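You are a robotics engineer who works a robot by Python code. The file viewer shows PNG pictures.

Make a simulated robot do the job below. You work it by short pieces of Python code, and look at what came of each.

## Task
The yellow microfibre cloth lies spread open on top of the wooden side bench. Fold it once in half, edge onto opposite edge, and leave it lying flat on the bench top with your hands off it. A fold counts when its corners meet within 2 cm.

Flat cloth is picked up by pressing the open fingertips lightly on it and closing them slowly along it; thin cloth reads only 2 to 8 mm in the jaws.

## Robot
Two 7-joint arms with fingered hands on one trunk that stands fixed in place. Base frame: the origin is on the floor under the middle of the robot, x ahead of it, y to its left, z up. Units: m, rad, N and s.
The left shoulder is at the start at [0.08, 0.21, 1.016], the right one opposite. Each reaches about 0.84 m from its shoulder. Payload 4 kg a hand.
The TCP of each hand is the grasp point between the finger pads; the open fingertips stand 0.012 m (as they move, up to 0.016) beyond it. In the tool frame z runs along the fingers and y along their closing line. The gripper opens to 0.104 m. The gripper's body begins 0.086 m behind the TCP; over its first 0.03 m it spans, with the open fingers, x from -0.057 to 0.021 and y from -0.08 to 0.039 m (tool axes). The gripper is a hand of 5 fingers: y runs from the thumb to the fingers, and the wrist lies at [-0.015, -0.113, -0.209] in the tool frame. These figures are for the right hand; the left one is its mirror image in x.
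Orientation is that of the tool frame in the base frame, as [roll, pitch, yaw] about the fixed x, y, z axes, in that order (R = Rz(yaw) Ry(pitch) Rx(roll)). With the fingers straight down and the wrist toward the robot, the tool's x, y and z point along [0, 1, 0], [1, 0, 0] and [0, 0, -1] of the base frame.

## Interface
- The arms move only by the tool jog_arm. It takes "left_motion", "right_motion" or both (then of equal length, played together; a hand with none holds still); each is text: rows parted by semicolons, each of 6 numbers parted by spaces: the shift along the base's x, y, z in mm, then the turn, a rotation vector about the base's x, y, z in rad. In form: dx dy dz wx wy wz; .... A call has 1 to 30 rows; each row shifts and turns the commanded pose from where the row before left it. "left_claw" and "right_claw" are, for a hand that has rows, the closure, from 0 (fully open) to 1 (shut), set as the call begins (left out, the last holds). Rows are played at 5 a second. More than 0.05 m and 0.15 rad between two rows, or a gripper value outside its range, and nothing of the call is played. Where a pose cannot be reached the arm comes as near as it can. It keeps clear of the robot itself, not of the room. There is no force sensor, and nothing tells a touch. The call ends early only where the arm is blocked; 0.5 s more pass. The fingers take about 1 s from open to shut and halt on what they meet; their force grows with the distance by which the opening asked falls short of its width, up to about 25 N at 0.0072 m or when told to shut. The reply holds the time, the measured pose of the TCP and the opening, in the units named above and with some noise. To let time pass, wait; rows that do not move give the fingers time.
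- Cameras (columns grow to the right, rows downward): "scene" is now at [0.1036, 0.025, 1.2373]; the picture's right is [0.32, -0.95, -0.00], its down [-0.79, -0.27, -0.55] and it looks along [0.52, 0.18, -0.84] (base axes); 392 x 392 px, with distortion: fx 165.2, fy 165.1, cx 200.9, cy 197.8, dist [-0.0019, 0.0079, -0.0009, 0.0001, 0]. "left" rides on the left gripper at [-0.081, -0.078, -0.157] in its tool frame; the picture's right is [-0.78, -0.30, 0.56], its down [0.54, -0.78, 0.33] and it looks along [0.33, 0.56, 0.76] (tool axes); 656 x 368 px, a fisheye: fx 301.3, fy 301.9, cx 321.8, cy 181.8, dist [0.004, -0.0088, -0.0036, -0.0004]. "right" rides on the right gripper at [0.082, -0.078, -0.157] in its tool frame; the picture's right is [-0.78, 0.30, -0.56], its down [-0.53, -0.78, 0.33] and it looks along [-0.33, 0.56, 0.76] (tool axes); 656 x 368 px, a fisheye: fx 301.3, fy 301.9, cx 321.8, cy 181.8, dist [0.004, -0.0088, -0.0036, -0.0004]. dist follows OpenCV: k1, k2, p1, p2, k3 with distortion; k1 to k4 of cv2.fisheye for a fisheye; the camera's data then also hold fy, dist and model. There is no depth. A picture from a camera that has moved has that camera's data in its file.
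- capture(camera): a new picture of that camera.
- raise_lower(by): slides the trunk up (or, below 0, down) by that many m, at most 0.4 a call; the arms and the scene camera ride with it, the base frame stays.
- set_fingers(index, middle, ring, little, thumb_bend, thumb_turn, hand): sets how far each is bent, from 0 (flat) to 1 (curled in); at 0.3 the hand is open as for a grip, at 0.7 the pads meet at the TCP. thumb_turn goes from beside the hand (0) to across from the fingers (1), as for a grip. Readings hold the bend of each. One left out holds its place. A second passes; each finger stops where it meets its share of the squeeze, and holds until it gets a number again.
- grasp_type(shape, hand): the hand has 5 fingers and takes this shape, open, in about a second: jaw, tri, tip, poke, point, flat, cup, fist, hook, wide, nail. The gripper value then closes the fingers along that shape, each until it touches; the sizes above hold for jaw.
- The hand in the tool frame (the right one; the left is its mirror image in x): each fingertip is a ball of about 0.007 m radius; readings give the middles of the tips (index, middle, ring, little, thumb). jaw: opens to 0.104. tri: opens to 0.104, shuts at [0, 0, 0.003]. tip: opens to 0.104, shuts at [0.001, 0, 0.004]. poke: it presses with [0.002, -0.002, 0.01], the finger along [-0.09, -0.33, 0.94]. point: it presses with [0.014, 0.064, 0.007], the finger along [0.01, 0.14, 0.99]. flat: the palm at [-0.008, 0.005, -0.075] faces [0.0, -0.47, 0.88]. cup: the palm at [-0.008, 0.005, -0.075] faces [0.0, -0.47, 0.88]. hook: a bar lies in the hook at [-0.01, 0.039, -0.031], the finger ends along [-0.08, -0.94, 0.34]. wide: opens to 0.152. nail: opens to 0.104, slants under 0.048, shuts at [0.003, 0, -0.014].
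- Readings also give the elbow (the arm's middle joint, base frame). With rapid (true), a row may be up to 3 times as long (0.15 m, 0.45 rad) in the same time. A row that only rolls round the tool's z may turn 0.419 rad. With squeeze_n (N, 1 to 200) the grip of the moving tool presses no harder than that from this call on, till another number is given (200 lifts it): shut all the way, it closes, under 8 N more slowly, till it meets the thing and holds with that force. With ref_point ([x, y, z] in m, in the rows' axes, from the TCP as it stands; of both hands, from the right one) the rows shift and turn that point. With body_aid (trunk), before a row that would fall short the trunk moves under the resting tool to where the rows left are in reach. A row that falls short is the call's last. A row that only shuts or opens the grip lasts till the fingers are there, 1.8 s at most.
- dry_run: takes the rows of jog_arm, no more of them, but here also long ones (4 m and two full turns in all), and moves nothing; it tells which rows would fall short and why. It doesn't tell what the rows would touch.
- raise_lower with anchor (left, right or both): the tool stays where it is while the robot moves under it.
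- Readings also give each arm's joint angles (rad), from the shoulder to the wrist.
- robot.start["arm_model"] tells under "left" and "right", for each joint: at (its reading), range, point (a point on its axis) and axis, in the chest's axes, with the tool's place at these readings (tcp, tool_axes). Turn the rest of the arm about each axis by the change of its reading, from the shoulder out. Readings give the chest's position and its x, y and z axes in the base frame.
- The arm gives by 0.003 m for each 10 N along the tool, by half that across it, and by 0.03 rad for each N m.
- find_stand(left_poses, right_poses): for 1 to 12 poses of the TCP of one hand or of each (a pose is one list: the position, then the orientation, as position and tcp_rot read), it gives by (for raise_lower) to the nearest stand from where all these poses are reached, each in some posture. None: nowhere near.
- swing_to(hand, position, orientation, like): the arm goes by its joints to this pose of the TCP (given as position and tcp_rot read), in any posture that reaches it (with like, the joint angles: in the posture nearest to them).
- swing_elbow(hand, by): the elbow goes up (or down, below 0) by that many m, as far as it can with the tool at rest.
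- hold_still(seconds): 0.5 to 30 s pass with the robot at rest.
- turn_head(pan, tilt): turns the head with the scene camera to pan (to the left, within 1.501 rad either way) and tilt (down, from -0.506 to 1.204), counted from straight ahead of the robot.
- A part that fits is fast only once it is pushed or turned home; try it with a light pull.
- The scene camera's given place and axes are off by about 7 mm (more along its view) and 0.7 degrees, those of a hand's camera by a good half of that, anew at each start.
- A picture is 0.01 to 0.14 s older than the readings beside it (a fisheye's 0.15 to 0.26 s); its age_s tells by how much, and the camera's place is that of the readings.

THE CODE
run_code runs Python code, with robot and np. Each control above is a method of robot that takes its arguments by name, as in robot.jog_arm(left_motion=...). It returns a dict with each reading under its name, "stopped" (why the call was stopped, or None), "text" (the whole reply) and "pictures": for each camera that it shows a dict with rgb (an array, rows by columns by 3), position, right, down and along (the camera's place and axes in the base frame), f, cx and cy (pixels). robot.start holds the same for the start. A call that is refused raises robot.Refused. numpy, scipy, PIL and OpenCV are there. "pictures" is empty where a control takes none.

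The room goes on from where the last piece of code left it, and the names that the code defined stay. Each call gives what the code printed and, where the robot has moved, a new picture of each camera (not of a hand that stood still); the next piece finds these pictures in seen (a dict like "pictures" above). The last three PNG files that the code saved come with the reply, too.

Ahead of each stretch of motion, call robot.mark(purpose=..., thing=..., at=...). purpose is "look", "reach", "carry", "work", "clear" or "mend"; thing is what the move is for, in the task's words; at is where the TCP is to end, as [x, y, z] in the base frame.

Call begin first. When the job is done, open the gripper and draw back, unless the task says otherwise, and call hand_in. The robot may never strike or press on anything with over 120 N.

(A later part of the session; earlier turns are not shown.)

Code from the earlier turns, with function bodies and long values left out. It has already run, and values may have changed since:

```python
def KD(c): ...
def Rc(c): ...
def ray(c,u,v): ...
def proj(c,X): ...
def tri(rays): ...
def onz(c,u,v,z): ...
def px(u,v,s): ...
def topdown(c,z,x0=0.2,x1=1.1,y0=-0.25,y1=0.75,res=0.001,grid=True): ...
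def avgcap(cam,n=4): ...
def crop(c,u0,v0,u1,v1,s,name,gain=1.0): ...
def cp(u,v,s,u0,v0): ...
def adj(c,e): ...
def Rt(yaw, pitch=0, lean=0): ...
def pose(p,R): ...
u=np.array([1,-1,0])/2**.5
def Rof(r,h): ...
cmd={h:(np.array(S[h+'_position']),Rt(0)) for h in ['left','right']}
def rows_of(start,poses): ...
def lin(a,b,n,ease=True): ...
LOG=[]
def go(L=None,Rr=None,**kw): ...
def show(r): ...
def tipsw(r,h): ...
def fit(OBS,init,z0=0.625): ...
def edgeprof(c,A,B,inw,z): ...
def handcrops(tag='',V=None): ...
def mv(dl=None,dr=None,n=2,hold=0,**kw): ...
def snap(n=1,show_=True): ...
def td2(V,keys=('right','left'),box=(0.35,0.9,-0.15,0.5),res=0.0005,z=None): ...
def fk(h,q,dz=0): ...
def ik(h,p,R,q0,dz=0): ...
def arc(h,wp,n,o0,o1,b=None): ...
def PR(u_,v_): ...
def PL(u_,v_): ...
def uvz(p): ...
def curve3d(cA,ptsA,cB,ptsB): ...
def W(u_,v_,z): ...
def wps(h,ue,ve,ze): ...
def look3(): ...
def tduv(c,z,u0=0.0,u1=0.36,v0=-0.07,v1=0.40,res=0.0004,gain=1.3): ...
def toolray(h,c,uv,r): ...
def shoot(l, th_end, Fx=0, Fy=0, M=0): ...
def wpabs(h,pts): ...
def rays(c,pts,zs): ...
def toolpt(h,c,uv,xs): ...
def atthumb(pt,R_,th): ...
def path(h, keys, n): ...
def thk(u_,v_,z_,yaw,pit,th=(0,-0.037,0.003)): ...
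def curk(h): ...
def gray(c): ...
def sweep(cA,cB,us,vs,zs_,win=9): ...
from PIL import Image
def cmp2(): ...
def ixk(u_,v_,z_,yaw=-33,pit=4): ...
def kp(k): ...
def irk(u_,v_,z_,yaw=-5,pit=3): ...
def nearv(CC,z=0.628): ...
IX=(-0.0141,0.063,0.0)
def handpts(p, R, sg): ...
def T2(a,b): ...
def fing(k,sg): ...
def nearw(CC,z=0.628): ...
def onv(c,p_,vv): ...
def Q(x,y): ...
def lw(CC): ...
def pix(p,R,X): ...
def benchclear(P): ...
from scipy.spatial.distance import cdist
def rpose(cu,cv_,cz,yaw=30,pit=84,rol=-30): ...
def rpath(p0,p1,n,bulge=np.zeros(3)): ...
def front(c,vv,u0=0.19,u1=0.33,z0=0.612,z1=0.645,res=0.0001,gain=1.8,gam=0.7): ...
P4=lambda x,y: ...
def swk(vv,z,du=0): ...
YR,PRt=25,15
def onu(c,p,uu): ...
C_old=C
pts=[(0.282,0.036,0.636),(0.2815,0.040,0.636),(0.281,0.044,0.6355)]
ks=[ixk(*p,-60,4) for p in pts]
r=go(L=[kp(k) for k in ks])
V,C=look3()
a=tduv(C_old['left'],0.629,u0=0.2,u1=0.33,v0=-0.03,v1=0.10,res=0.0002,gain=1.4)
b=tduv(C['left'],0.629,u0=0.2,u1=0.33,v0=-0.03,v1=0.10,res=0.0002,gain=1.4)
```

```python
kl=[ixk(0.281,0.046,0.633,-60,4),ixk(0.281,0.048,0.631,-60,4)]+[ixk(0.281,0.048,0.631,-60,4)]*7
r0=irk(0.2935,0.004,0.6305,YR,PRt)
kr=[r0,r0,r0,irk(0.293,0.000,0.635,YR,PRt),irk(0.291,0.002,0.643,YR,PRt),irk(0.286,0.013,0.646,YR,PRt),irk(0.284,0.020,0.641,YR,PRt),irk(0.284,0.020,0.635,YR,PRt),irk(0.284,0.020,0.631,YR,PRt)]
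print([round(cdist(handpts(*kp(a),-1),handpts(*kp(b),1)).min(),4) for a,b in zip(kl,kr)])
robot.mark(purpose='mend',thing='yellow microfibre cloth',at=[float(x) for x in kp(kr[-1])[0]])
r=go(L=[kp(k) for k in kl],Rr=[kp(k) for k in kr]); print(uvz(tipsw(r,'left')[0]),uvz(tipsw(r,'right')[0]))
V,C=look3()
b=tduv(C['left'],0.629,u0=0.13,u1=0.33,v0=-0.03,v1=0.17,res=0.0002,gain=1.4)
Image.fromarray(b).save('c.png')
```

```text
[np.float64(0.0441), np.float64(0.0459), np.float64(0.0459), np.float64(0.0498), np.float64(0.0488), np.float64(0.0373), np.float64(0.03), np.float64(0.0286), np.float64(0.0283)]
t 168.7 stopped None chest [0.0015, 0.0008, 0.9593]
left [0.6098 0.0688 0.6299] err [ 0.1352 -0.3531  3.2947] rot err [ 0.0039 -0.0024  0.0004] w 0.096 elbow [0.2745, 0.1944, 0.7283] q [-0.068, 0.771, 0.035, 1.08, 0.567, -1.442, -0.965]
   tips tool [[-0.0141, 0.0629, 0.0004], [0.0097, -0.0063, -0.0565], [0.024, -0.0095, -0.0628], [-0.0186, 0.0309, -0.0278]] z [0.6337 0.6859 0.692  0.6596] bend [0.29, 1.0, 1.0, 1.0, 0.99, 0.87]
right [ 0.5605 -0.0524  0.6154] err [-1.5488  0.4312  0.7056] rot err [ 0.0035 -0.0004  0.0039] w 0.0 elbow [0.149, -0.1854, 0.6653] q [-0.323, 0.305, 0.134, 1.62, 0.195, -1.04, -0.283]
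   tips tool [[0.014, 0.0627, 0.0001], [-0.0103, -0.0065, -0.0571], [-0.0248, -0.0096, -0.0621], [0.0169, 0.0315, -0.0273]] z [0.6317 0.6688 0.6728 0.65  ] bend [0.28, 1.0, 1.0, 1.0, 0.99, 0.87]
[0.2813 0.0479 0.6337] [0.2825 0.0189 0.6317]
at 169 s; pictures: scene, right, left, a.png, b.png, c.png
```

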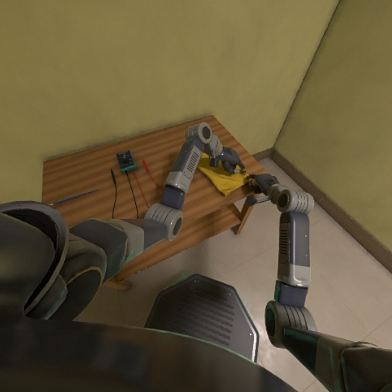

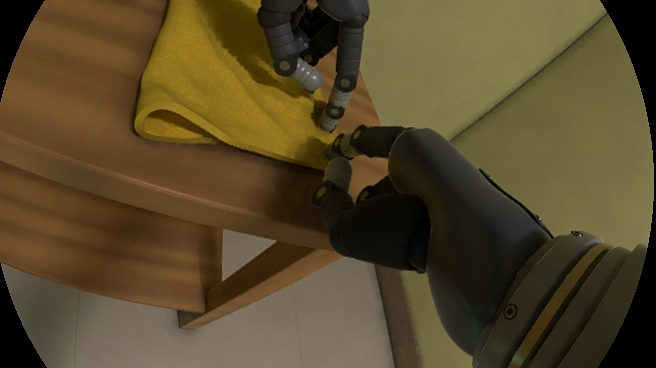

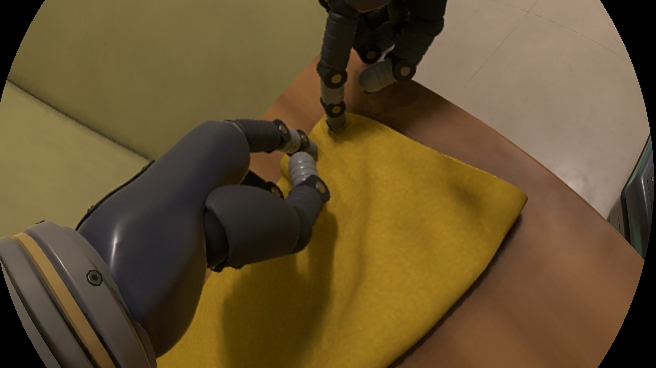

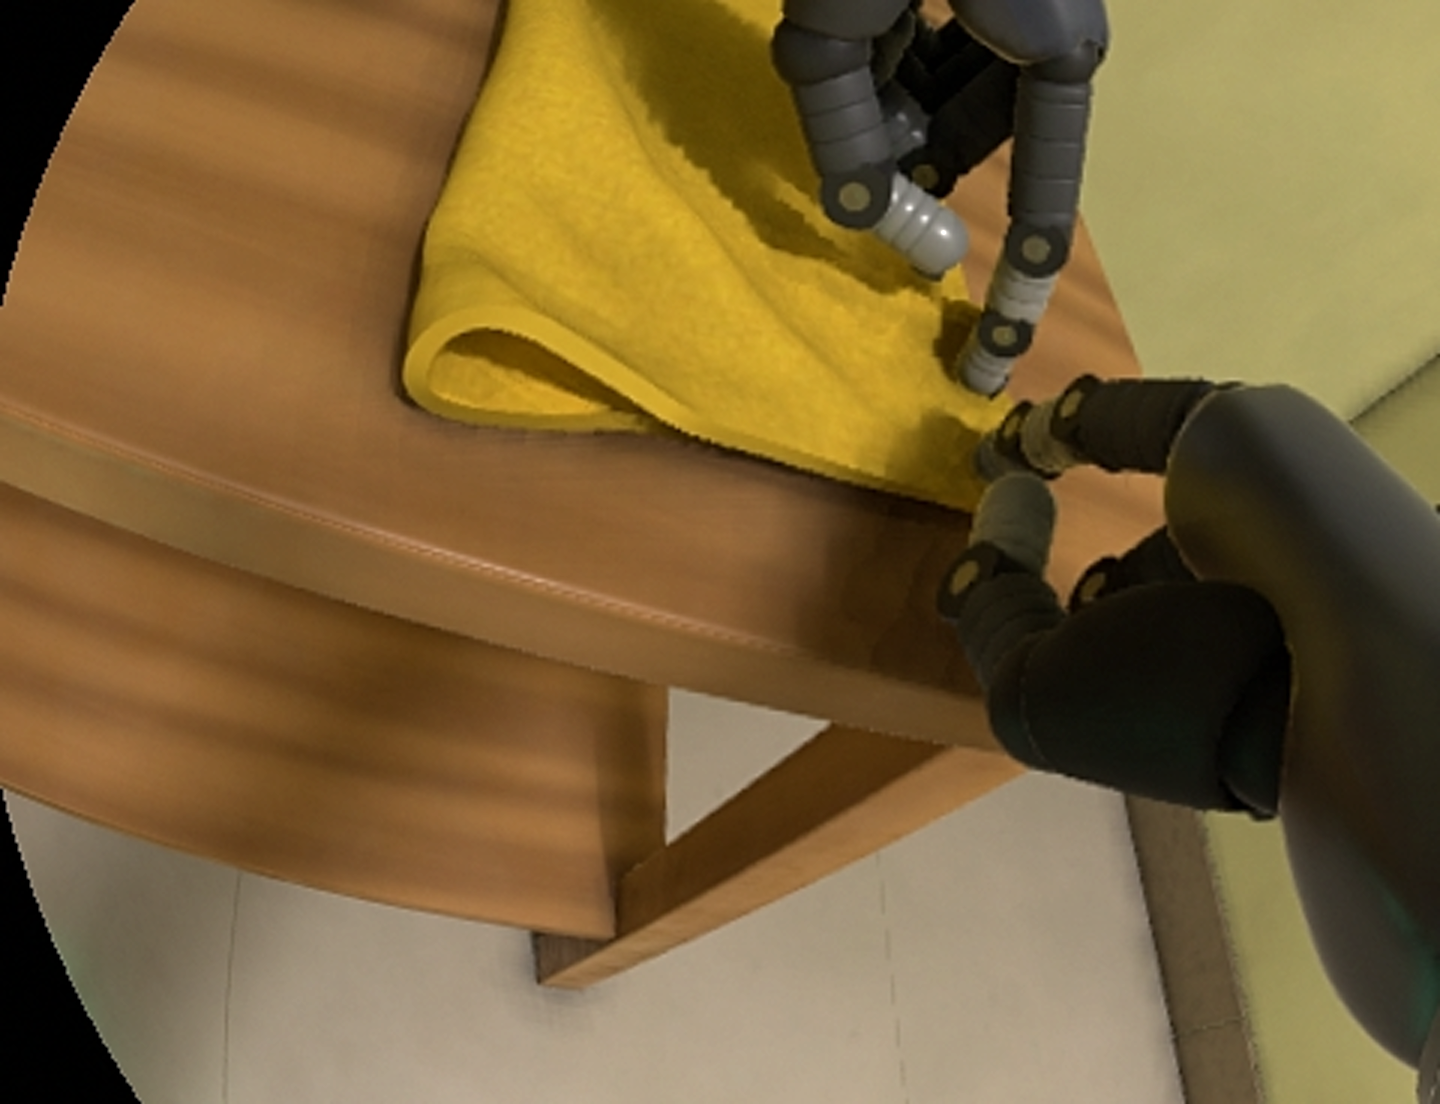

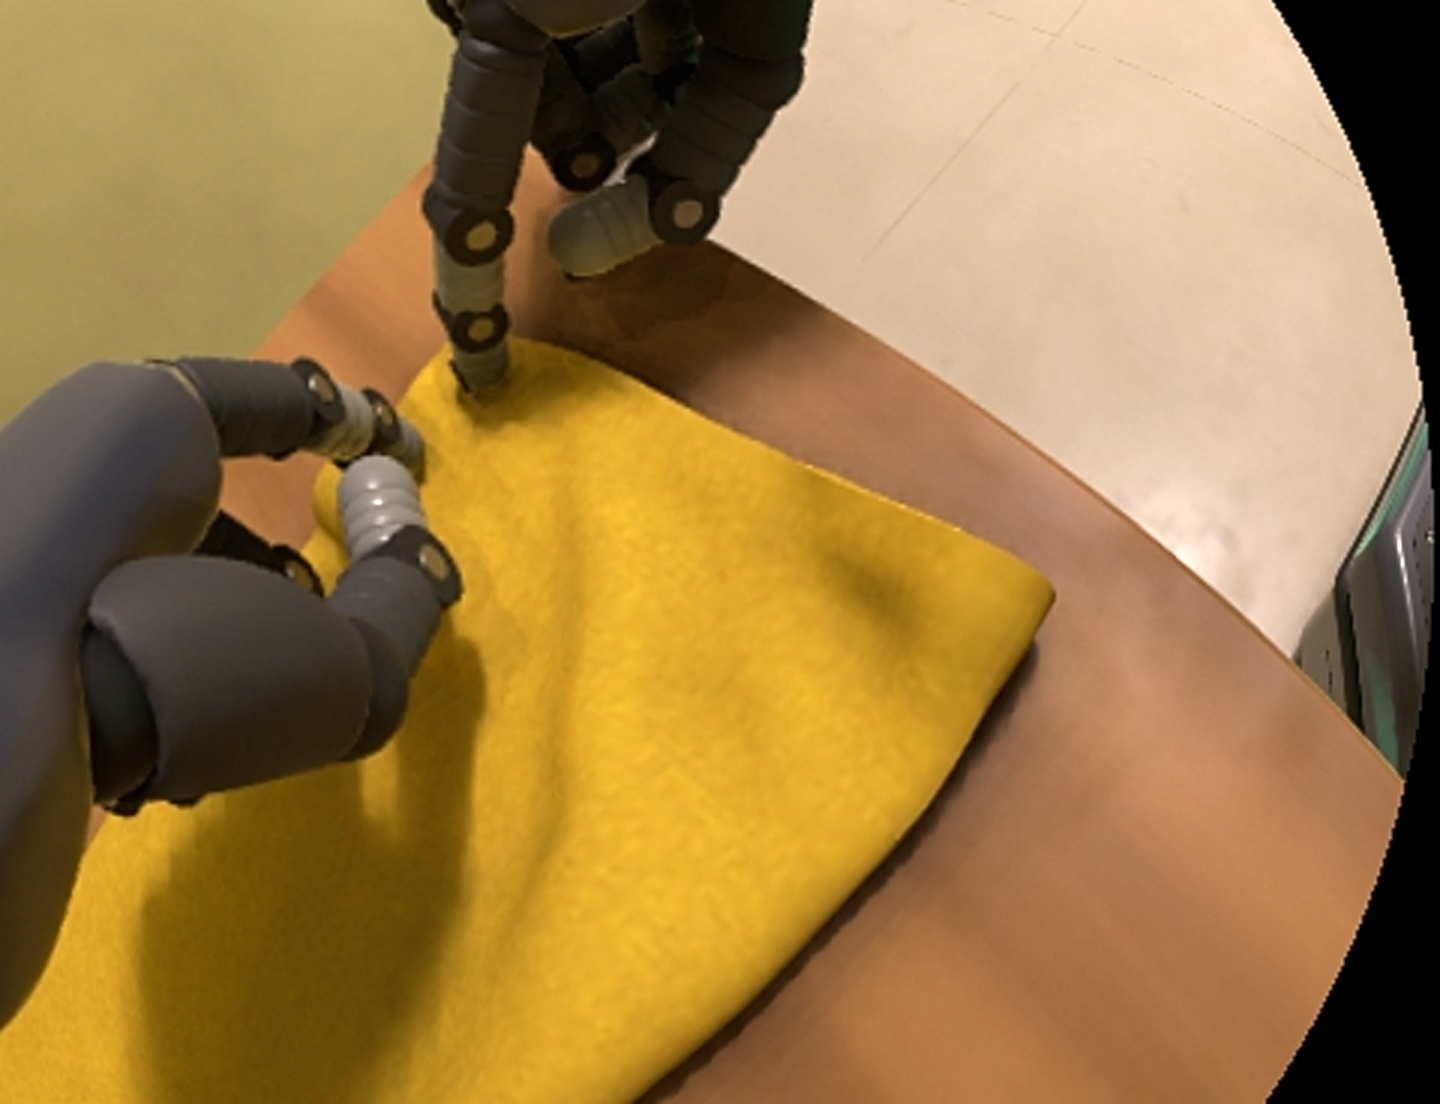

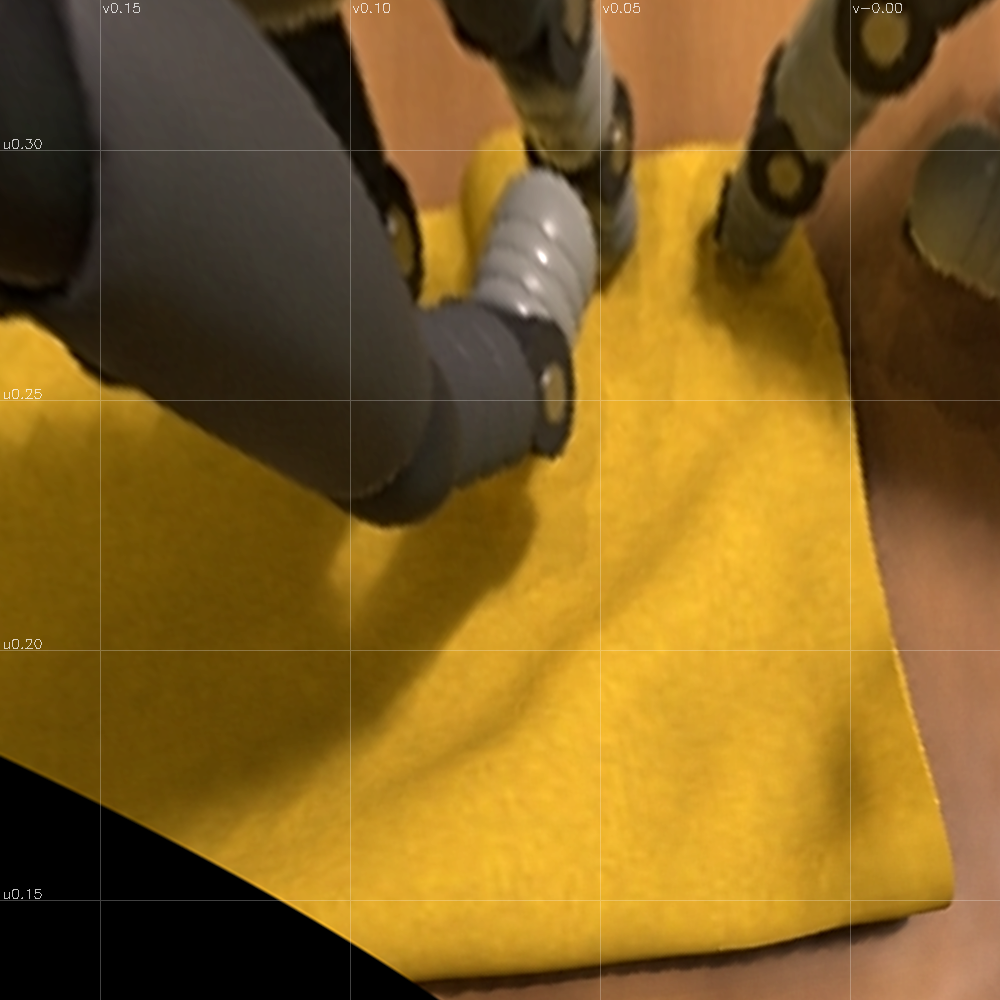

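```python
edge=np.array([(0.026,0.286),(0.048,0.281),(0.08,0.277),(0.12,0.273),(0.16,0.266),(0.2,0.258),(0.25,0.250),(0.305,0.245)])
ks=[swk(0.050,0.633)]+[swk(vv,0.6335) for vv in (0.057,0.066,0.076,0.086,0.095)]
robot.mark(purpose='mend',thing='yellow microfibre cloth',at=[float(x) for x in kp(swk(0.305,0.634))[0]])
r=go(L=[kp(k) for k in ks]); print(uvz(tipsw(r,'left')[0]),uvz(tipsw(r,'right')[0]))
V,C=look3()
b=tduv(C['left'],0.629,u0=0.13,u1=0.33,v0=-0.03,v1=0.20,res=0.0002,gain=1.4)
Image.fromarray(b).save('c.png'); crop(V['right'],230,40,380,180,8,'a.png',1.7)
```

```text
t 170.3 stopped None chest [0.0017, 0.0009, 0.9593]
left [0.632  0.1034 0.6305] err [ 0.2986 -0.0227  2.2717] rot err [-0.0017  0.0025 -0.0008] w 0.096 elbow [0.2789, 0.2055, 0.7318] q [-0.019, 0.792, 0.063, 1.044, 0.545, -1.395, -0.934]
   tips tool [[-0.0141, 0.0629, 0.0004], [0.0097, -0.0063, -0.0565], [0.024, -0.0095, -0.0628], [-0.0186, 0.0309, -0.0278]] z [0.6354 0.6862 0.6922 0.6608] bend [0.29, 1.0, 1.0, 1.0, 0.99, 0.87]
right [ 0.5606 -0.0523  0.6153] err [-1.4488  0.5312  0.6056] rot err [ 0.0035 -0.0004  0.0029] w 0.0 elbow [0.149, -0.1854, 0.6653] q [-0.323, 0.305, 0.134, 1.62, 0.195, -1.04, -0.283]
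   tips tool [[0.014, 0.0627, 0.0001], [-0.0103, -0.0065, -0.0571], [-0.0248, -0.0096, -0.0621], [0.0169, 0.0315, -0.0273]] z [0.6316 0.6687 0.6727 0.6499] bend [0.29, 1.0, 1.0, 1.0, 0.99, 0.87]
[0.2756 0.0952 0.6354] [0.2826 0.019  0.6316]
at 170 s; pictures: scene, left, b.png, c.png, a.png
```

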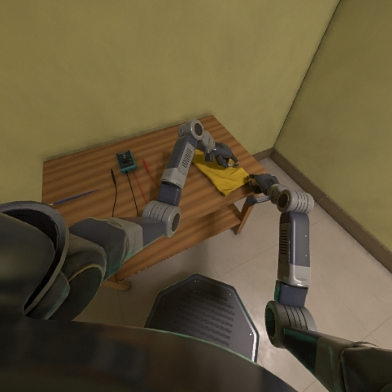

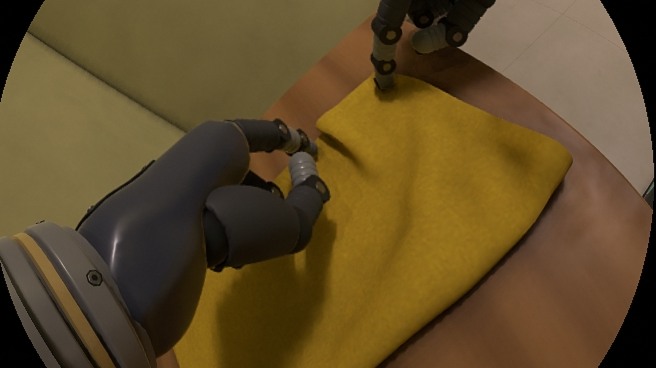

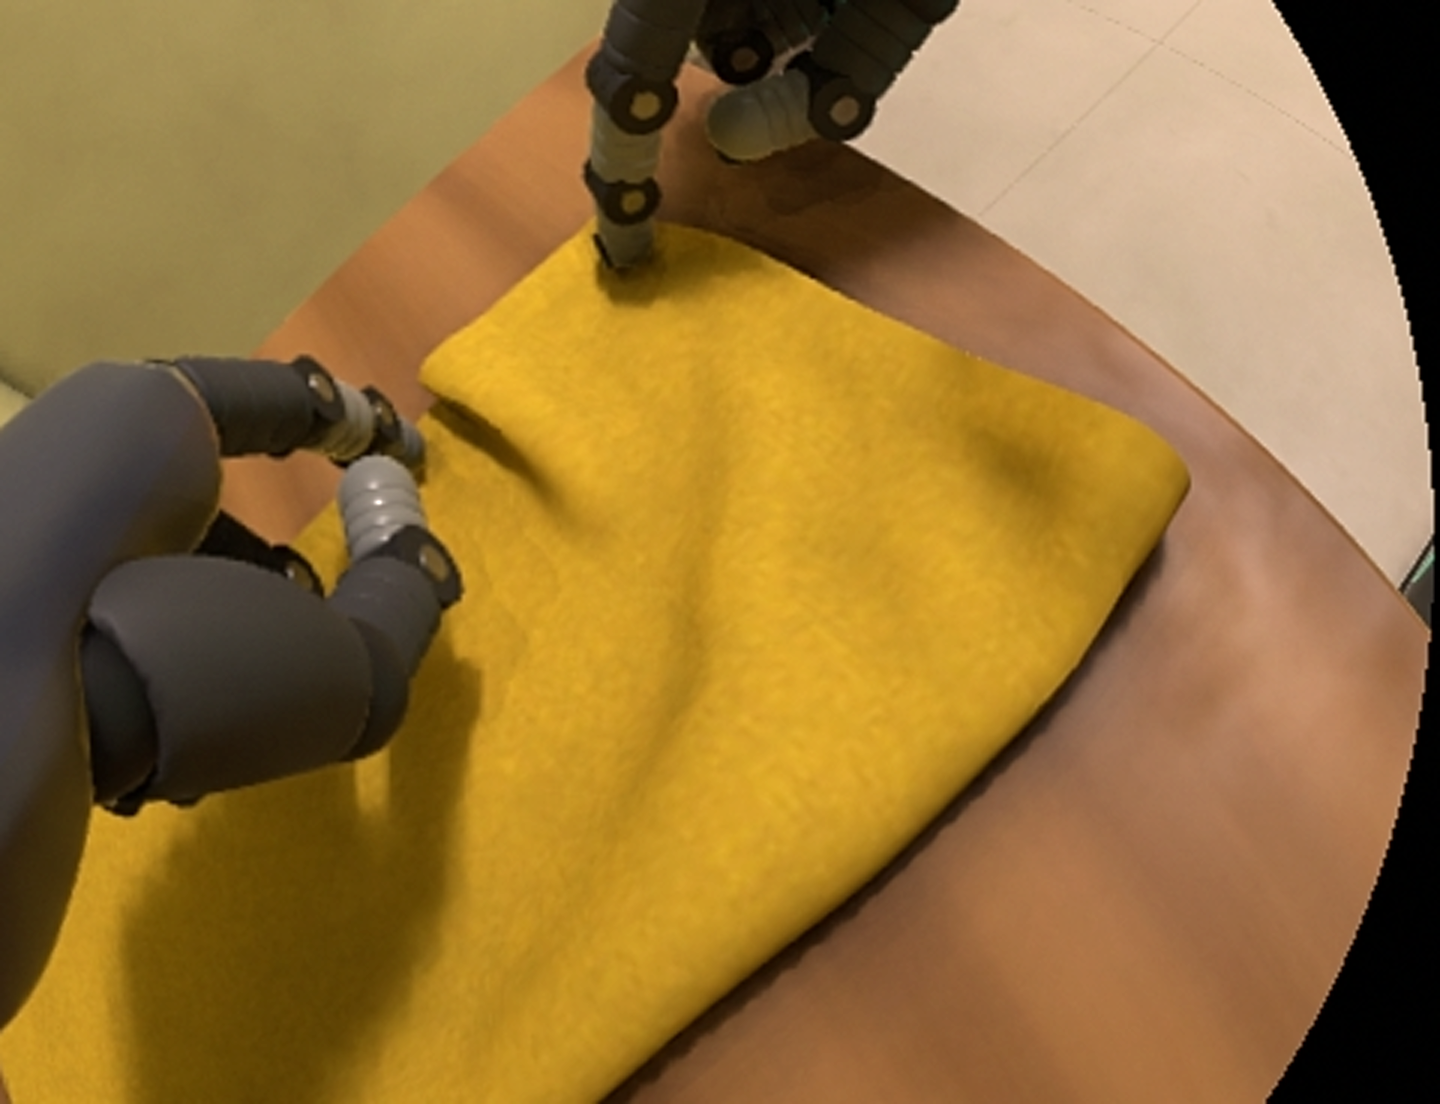

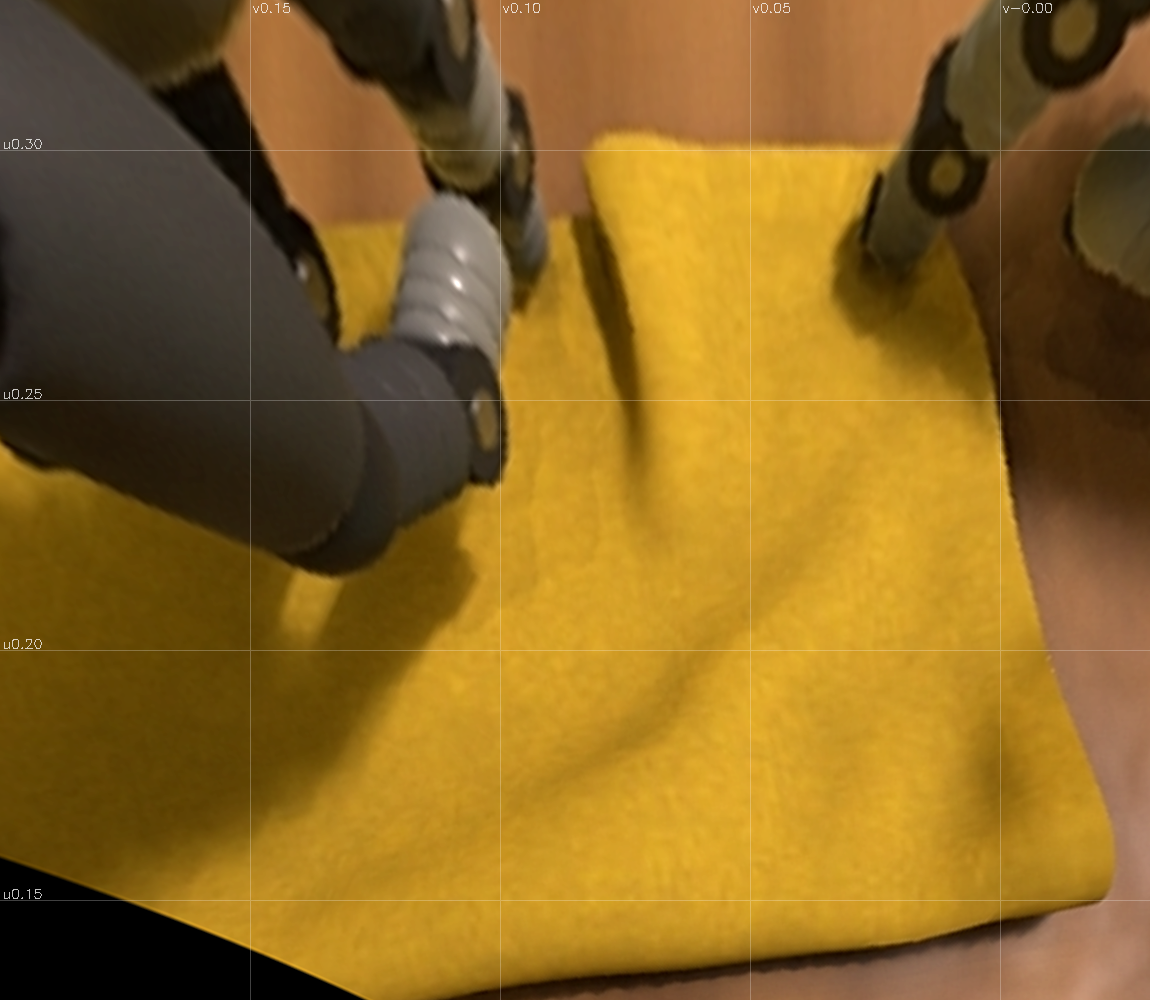

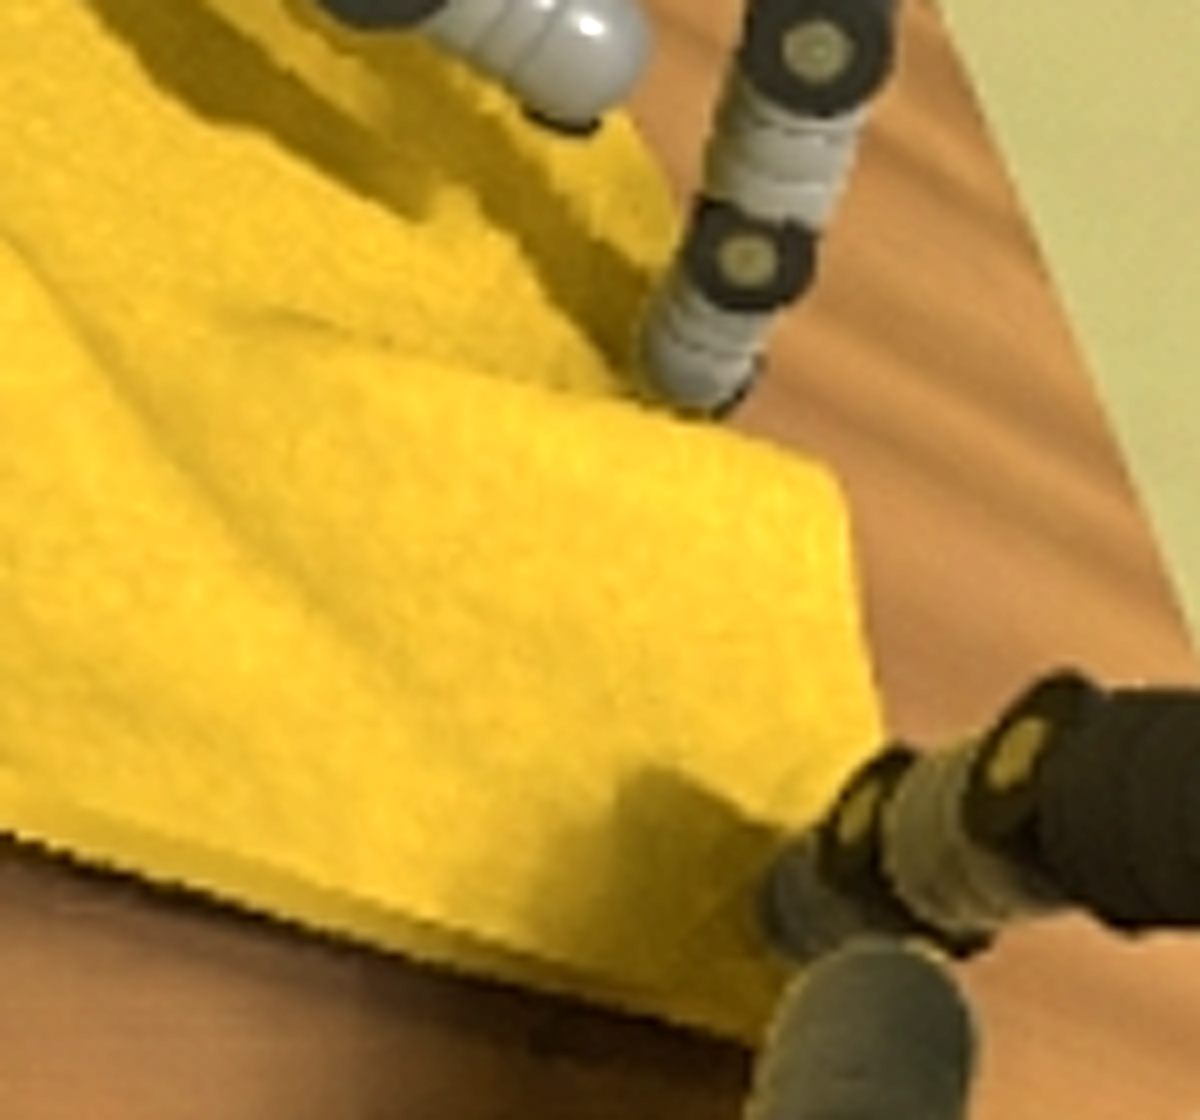

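```python
S=set()
for i,x in enumerate(LOG):
    for h in ('left','right'):
        if h+'_bend' not in x: continue
        b=x[h+'_bend']; T=np.array(x[h+'_fingertips'])
        key=(h,str(x[h+'_shape']),round(b[0],2),round(b[4],2),round(b[5],2))
        if key in S: continue
        S.add(key); print(i,h,x[h+'_shape'],b,'w',x[h+'_grip_width'],'ix',T[0],'mid',T[1],'th',T[4])
print(r['trunk travel left (down, up)'])
for yaw in (-20,-10,0,15,30):
    out=[]
    for pit in (0,4,8,12,16):
        p=W(0.25,0.315,0.645); R=Rt(yaw,pit)
        d=robot.dry_run(left_motion=rows_of(cmd['left'],rpath(cmd['left'],(p,R),4)))
        out.append((pit,d['text'][:5]=='every'))
    print(yaw,out)
```

```text
0 left jaw [0.48, 0.48, 0.48, 0.48, 0.49, 1.0] w 0.0566 ix [-0.0065  0.0358  0.0041] mid [0.0107 0.0365 0.0042] th [ 0.0001 -0.0371  0.0027]
0 right jaw [0.48, 0.48, 0.48, 0.48, 0.49, 1.0] w 0.0567 ix [0.0067 0.0351 0.0034] mid [-0.0105  0.0356  0.0039] th [-0.0014 -0.0368  0.0026]
3 right jaw [0.48, 0.48, 0.48, 0.48, 0.46, 1.0] w 0.0586 ix [0.0067 0.0351 0.0034] mid [-0.0113  0.0357  0.0041] th [ 0.0007 -0.036   0.0025]
4 left jaw [0.63, 0.6, 0.62, 0.62, 0.62, 1.0] w 0.027 ix [-0.0066  0.0171  0.0031] mid [0.0106 0.0214 0.003 ] th [-0.0011 -0.013   0.0014]
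4 right jaw [0.64, 0.59, 0.6, 0.59, 0.62, 1.0] w 0.0303 ix [0.0053 0.0168 0.0016] mid [-0.0112  0.0222  0.0024] th [ 0.0012 -0.0107  0.0002]
5 left jaw [0.54, 0.54, 0.55, 0.55, 0.54, 1.0] w 0.0412 ix [-0.0061  0.0282  0.0036] mid [0.0115 0.0282 0.004 ] th [-0.0001 -0.0275  0.0029]
5 right jaw [0.54, 0.54, 0.57, 0.56, 0.56, 1.0] w 0.0394 ix [0.0059 0.0287 0.0046] mid [-0.0103  0.0273  0.0031] th [ 0.0001 -0.0244  0.0023]
6 left jaw [0.66, 0.68, 0.69, 0.69, 0.68, 1.0] w 0.01 ix [-0.0073  0.0135  0.004 ] mid [0.0116 0.0114 0.0036] th [-0.0021 -0.0023 -0.0009]
6 right jaw [0.65, 0.67, 0.69, 0.69, 0.69, 1.0] w 0.0097 ix [0.0069 0.0149 0.0036] mid [-0.0099  0.013   0.0036] th [ 0.0018 -0.0007 -0.0009]
7 left jaw [0.65, 0.68, 0.7, 0.7, 0.7, 1.0] w 0.0065 ix [-0.0055  0.0131  0.0039] mid [0.0109 0.0101 0.0034] th [-0.0009 -0.0024  0.0001]
7 right jaw [0.64, 0.67, 0.7, 0.7, 0.71, 1.0] w 0.0074 ix [0.0047 0.0135 0.0037] mid [-0.0114  0.0118  0.0042] th [ 0.0011 -0.0005  0.0001]
13 right fingers [0.26, 0.29, 0.36, 0.39, 0.98, 0.86] w 0.0294 ix [0.0075 0.0643 0.0002] mid [-0.0102  0.0604  0.006 ] th [ 0.0046  0.0227 -0.0129]
14 left fingers [0.28, 0.29, 0.34, 0.35, 0.81, 1.0] w 0.0376 ix [-0.0078  0.0631  0.0012] mid [0.0109 0.0601 0.0073] th [-0.004   0.0108 -0.0054]
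14 right fingers [0.14, 0.15, 0.15, 0.13, 1.0, 0.84] w 0.0421 ix [ 0.0093  0.0787 -0.0078] mid [-0.0111  0.0845 -0.0024] th [ 0.0039  0.0233 -0.013 ]
15 left fingers [0.14, 0.15, 0.15, 0.15, 0.83, 0.79] w 0.0618 ix [-0.0094  0.0798 -0.0085] mid [ 0.0115  0.0839 -0.0026] th [-0.008   0.003  -0.0013]
16 left fingers [0.14, 0.15, 0.15, 0.15, 0.91, 0.7] w 0.0608 ix [-0.0094  0.0798 -0.0085] mid [ 0.0115  0.0839 -0.0026] th [-0.0178  0.005  -0.0031]
17 left jaw [0.51, 0.51, 0.51, 0.5, 0.51, 1.0] w 0.0503 ix [-0.0059  0.0328  0.0042] mid [0.0105 0.0322 0.0038] th [-0.0003 -0.0329  0.0029]
17 right jaw [0.5, 0.51, 0.51, 0.51, 0.51, 1.0] w 0.0503 ix [0.0064 0.0318 0.0042] mid [-0.011   0.0319  0.0035] th [-0.0003 -0.0334  0.0036]
19 left jaw [0.69, 0.71, 0.72, 0.72, 0.69, 1.0] w 0.0003 ix [-0.0081  0.0041  0.0049] mid [0.0095 0.004  0.0037] th [-0.001  -0.0095  0.0039]
19 right jaw [0.7, 0.71, 0.72, 0.72, 0.69, 1.0] w 0.0 ix [0.0058 0.004  0.0036] mid [-0.0105  0.0036  0.0037] th [-0.0001 -0.0118  0.0031]
20 left jaw [0.68, 0.71, 0.72, 0.72, 0.7, 1.0] w 0.0003 ix [-0.0067  0.0054  0.0054] mid [0.0095 0.004  0.0037] th [-0.001  -0.0095  0.0039]
21 right jaw [0.69, 0.71, 0.72, 0.72, 0.69, 1.0] w 0.0 ix [0.0058 0.004  0.0036] mid [-0.0105  0.0036  0.0037] th [-0.0002 -0.011   0.0044]
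23 left jaw [0.48, 0.48, 0.48, 0.48, 0.48, 1.0] w 0.0568 ix [-0.0058  0.0364  0.004 ] mid [0.0109 0.0348 0.0041] th [-0.0003 -0.0375  0.0037]
28 right jaw [0.31, 0.3, 0.3, 0.33, 0.3, 0.97] w 0.1031 ix [0.0067 0.0569 0.0032] mid [-0.0111  0.0606  0.0046] th [ 0.0002 -0.059   0.0028]
29 left jaw [0.31, 0.3, 0.3, 0.32, 0.35, 0.97] w 0.096 ix [-0.0063  0.0579  0.0033] mid [0.0107 0.0588 0.0042] th [ 0.     -0.0589  0.0015]
29 right jaw [0.32, 0.65, 0.66, 0.44, 0.53, 1.0] w 0.0464 ix [0.0061 0.0556 0.0038] mid [-0.011   0.0131  0.0038] th [ 0.     -0.0254  0.0027]
30 right jaw [0.56, 0.71, 0.71, 0.71, 0.7, 1.0] w 0.0046 ix [0.0064 0.0262 0.0039] mid [-0.0104  0.0024  0.0041] th [ 0.0005 -0.006   0.0032]
31 right jaw [0.73, 0.74, 0.72, 0.72, 0.76, 1.0] w 0.0002 ix [ 0.0048 -0.0026 -0.0004] mid [-0.0113 -0.0059 -0.0007] th [-0.002   0.0203 -0.0091]
32 right jaw [0.74, 0.74, 0.71, 0.71, 0.76, 1.0] w 0.0002 ix [ 0.0059 -0.0027 -0.0012] mid [-0.0099 -0.006  -0.0015] th [ 0.0009  0.0205 -0.0085]
37 left point [0.29, 1.0, 1.0, 1.0, 0.99, 0.87] w 0.0957 ix [-0.0145  0.0623 -0.0003] mid [ 0.0097 -0.0063 -0.0565] th [-0.0186  0.0309 -0.0278]
38 left point [0.28, 1.0, 1.0, 1.0, 0.99, 0.87] w 0.0 ix [-0.0136  0.0629  0.0005] mid [ 0.0097 -0.0063 -0.0565] th [-0.0186  0.0309 -0.0278]
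41 right point [0.28, 1.0, 1.0, 1.0, 0.99, 0.87] w 0.0002 ix [ 0.0144  0.0628 -0.0001] mid [-0.0103 -0.0065 -0.0571] th [ 0.0169  0.0315 -0.0273]
42 right point [0.29, 1.0, 1.0, 1.0, 0.99, 0.87] w 0.0002 ix [ 0.0144  0.0628 -0.0001] mid [-0.0103 -0.0065 -0.0571] th [ 0.0169  0.0315 -0.0273]
46 left point [0.3, 1.0, 1.0, 1.0, 0.99, 0.87] w 0.0958 ix [-0.0138  0.062   0.0003] mid [ 0.0097 -0.0063 -0.0565] th [-0.0186  0.0309 -0.0278]
55 right point [0.27, 1.0, 1.0, 1.0, 0.99, 0.87] w 0.0 ix [ 0.0148  0.0635 -0.0004] mid [-0.0103 -0.0065 -0.0571] th [ 0.0169  0.0315 -0.0273]
[-0.334, 0.506]
-20 [(0, False), (4, False), (8, False), (12, True), (16, True)]
-10 [(0, False), (4, False), (8, True), (12, True), (16, True)]
0 [(0, False), (4, True), (8, True), (12, True), (16, True)]
15 [(0, False), (4, True), (8, True), (12, True), (16, True)]
30 [(0, False), (4, False), (8, True), (12, True), (16, True)]
at 170 s; pictures: scene
```

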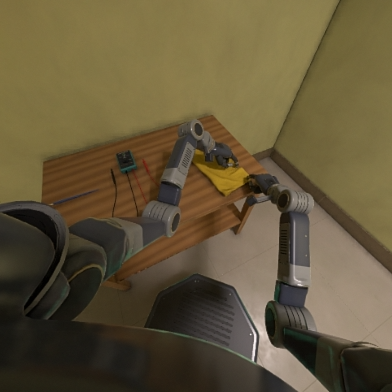

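```python
for yaw in (20,28,35,42):
    out=[]
    for pit in (0,2,4,6,8):
        p=W(0.245,0.293,0.645); R=Rt(yaw,pit)
        d=robot.dry_run(left_motion=rows_of(cmd['left'],rpath(cmd['left'],(p,R),5)))
        out.append((pit,d['text'][:5]=='every'))
    print(yaw,out)
print(d['text'])
```

```text
20 [(0, True), (2, True), (4, True), (6, True), (8, True)]
28 [(0, True), (2, True), (4, True), (6, True), (8, True)]
35 [(0, False), (2, True), (4, True), (6, True), (8, True)]
42 [(0, False), (2, False), (4, False), (6, True), (8, True)]
every row is in reach
left fingertips at the last pose, as now bent (base frame): [[0.832, 0.237, 0.656], [0.759, 0.203, 0.703], [0.748, 0.212, 0.709], [0.739, 0.221, 0.711], [0.809, 0.211, 0.678]]
at 170 s; pictures: scene
```

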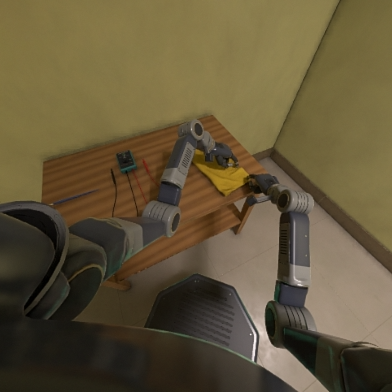

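```python
k0=curk('left')
hov=(0.238,0.270,0.668,33,2.5)
LP=[kp((k0[0],k0[1]+0.002,k0[2]+0.008,k0[3],k0[4]))]
old=cmd['left']; cmd['left']=LP[0]
LP+=path('left',[curk('left'),(0.213,0.14,0.668,-44,6),(0.215,0.215,0.68,-12,6),hov],15); cmd['left']=old
print([round(cdist(handpts(*b,-1),handpts(*cmd['right'],1)).min(),3) for b in LP], [round((b[0]+b[1]@np.array(IX))[2],3) for b in LP])
d=robot.dry_run(left_motion=rows_of(cmd['left'],LP)); print(d['text'][:80])
assert d['text'].startswith('every')
robot.mark(purpose='mend',thing='yellow microfibre cloth',at=[float(x) for x in LP[-1][0]])
r=go(L=LP)
r=robot.set_fingers(hand='left',index=0.39,middle=1.0,ring=1.0,little=1.0,thumb_bend=0.745,thumb_turn=1.0); LOG.append(r); show(r)
print([uvz(x).round(4) for x in tipsw(r,'left')[[0,4]]])
V,C=look3()
crop(V['left'],200,70,460,270,5,'b.png',1.4); crop(V['right'],150,0,380,180,6,'a.png',1.6)
```

```text
[np.float64(0.077), np.float64(0.086), np.float64(0.098), np.float64(0.111), np.float64(0.125), np.float64(0.143), np.float64(0.16), np.float64(0.161), np.float64(0.159), np.float64(0.158), np.float64(0.16), np.float64(0.165), np.float64(0.174), np.float64(0.186), np.float64(0.196), np.float64(0.199)] [np.float64(0.642), np.float64(0.653), np.float64(0.665), np.float64(0.674), np.float64(0.678), np.float64(0.681), np.float64(0.684), np.float64(0.686), np.float64(0.687), np.float64(0.686), np.float64(0.685), np.float64(0.683), np.float64(0.68), np.float64(0.677), np.float64(0.674), np.float64(0.671)]
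every row is in reach
left fingertips at the last pose, as now bent (base frame)
t 174.0 stopped None chest [0.002, 0.0009, 0.9592]
left [0.755  0.1957 0.6724] err [-0.4492  0.6403  4.4   ] rot err [ 0.0041 -0.0008  0.0002] w 0.096 elbow [0.3466, 0.1753, 0.8267] q [-0.133, 1.176, 0.037, 0.499, -0.499, -1.147, 0.77]
   tips tool [[-0.0141, 0.0629, 0.0004], [0.0097, -0.0063, -0.0565], [0.024, -0.0095, -0.0628], [-0.0186, 0.0309, -0.0278]] z [0.6749 0.7286 0.7348 0.7016] bend [0.29, 1.0, 1.0, 1.0, 0.99, 0.87]
right [ 0.5605 -0.0523  0.6153] err [-1.5488  0.5312  0.6056] rot err [ 0.0035 -0.0004  0.0039] w 0.0 elbow [0.1449, -0.1849, 0.6667] q [-0.323, 0.304, 0.134, 1.621, 0.195, -1.04, -0.283]
   tips tool [[0.014, 0.0627, 0.0001], [-0.0103, -0.0065, -0.0571], [-0.0248, -0.0096, -0.0621], [0.0169, 0.0315, -0.0273]] z [0.6316 0.6687 0.6727 0.6499] bend [0.29, 1.0, 1.0, 1.0, 0.99, 0.87]
t 174.9 stopped None chest [0.0018, 0.0009, 0.9593]
left [0.7544 0.1954 0.6725] err [-1.0492  0.3403  4.5   ] rot err [-0.0017 -0.0011 -0.0008] w 0.0284 elbow [0.3466, 0.1753, 0.8267] q [-0.131, 1.178, 0.038, 0.499, -0.494, -1.148, 0.763]
   tips tool [[-0.0054, 0.0465, 0.0039], [0.0097, -0.0063, -0.0565], [0.024, -0.0095, -0.0628], [-0.0022, 0.0046, -0.0034]] z [0.6706 0.7287 0.7348 0.6761] bend [0.39, 1.0, 1.0, 1.0, 0.81, 0.98]
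right [ 0.5604 -0.0521  0.6154] err [-1.6488  0.7312  0.7056] rot err [ 0.0035 -0.0004  0.0039] w 0.0 elbow [0.1473, -0.1846, 0.6688] q [-0.323, 0.304, 0.134, 1.621, 0.195, -1.04, -0.284]
   tips tool [[0.014, 0.0627, 0.0001], [-0.0103, -0.0065, -0.0571], [-0.0248, -0.0096, -0.0621], [0.0169, 0.0315, -0.0273]] z [0.6317 0.6688 0.6728 0.65  ] bend [0.29, 1.0, 1.0, 1.0, 0.99, 0.87]
[array([0.252 , 0.314 , 0.6706]), array([0.2401, 0.2734, 0.6761])]
at 175 s; pictures: scene, left, c.png, b.png, a.png
```

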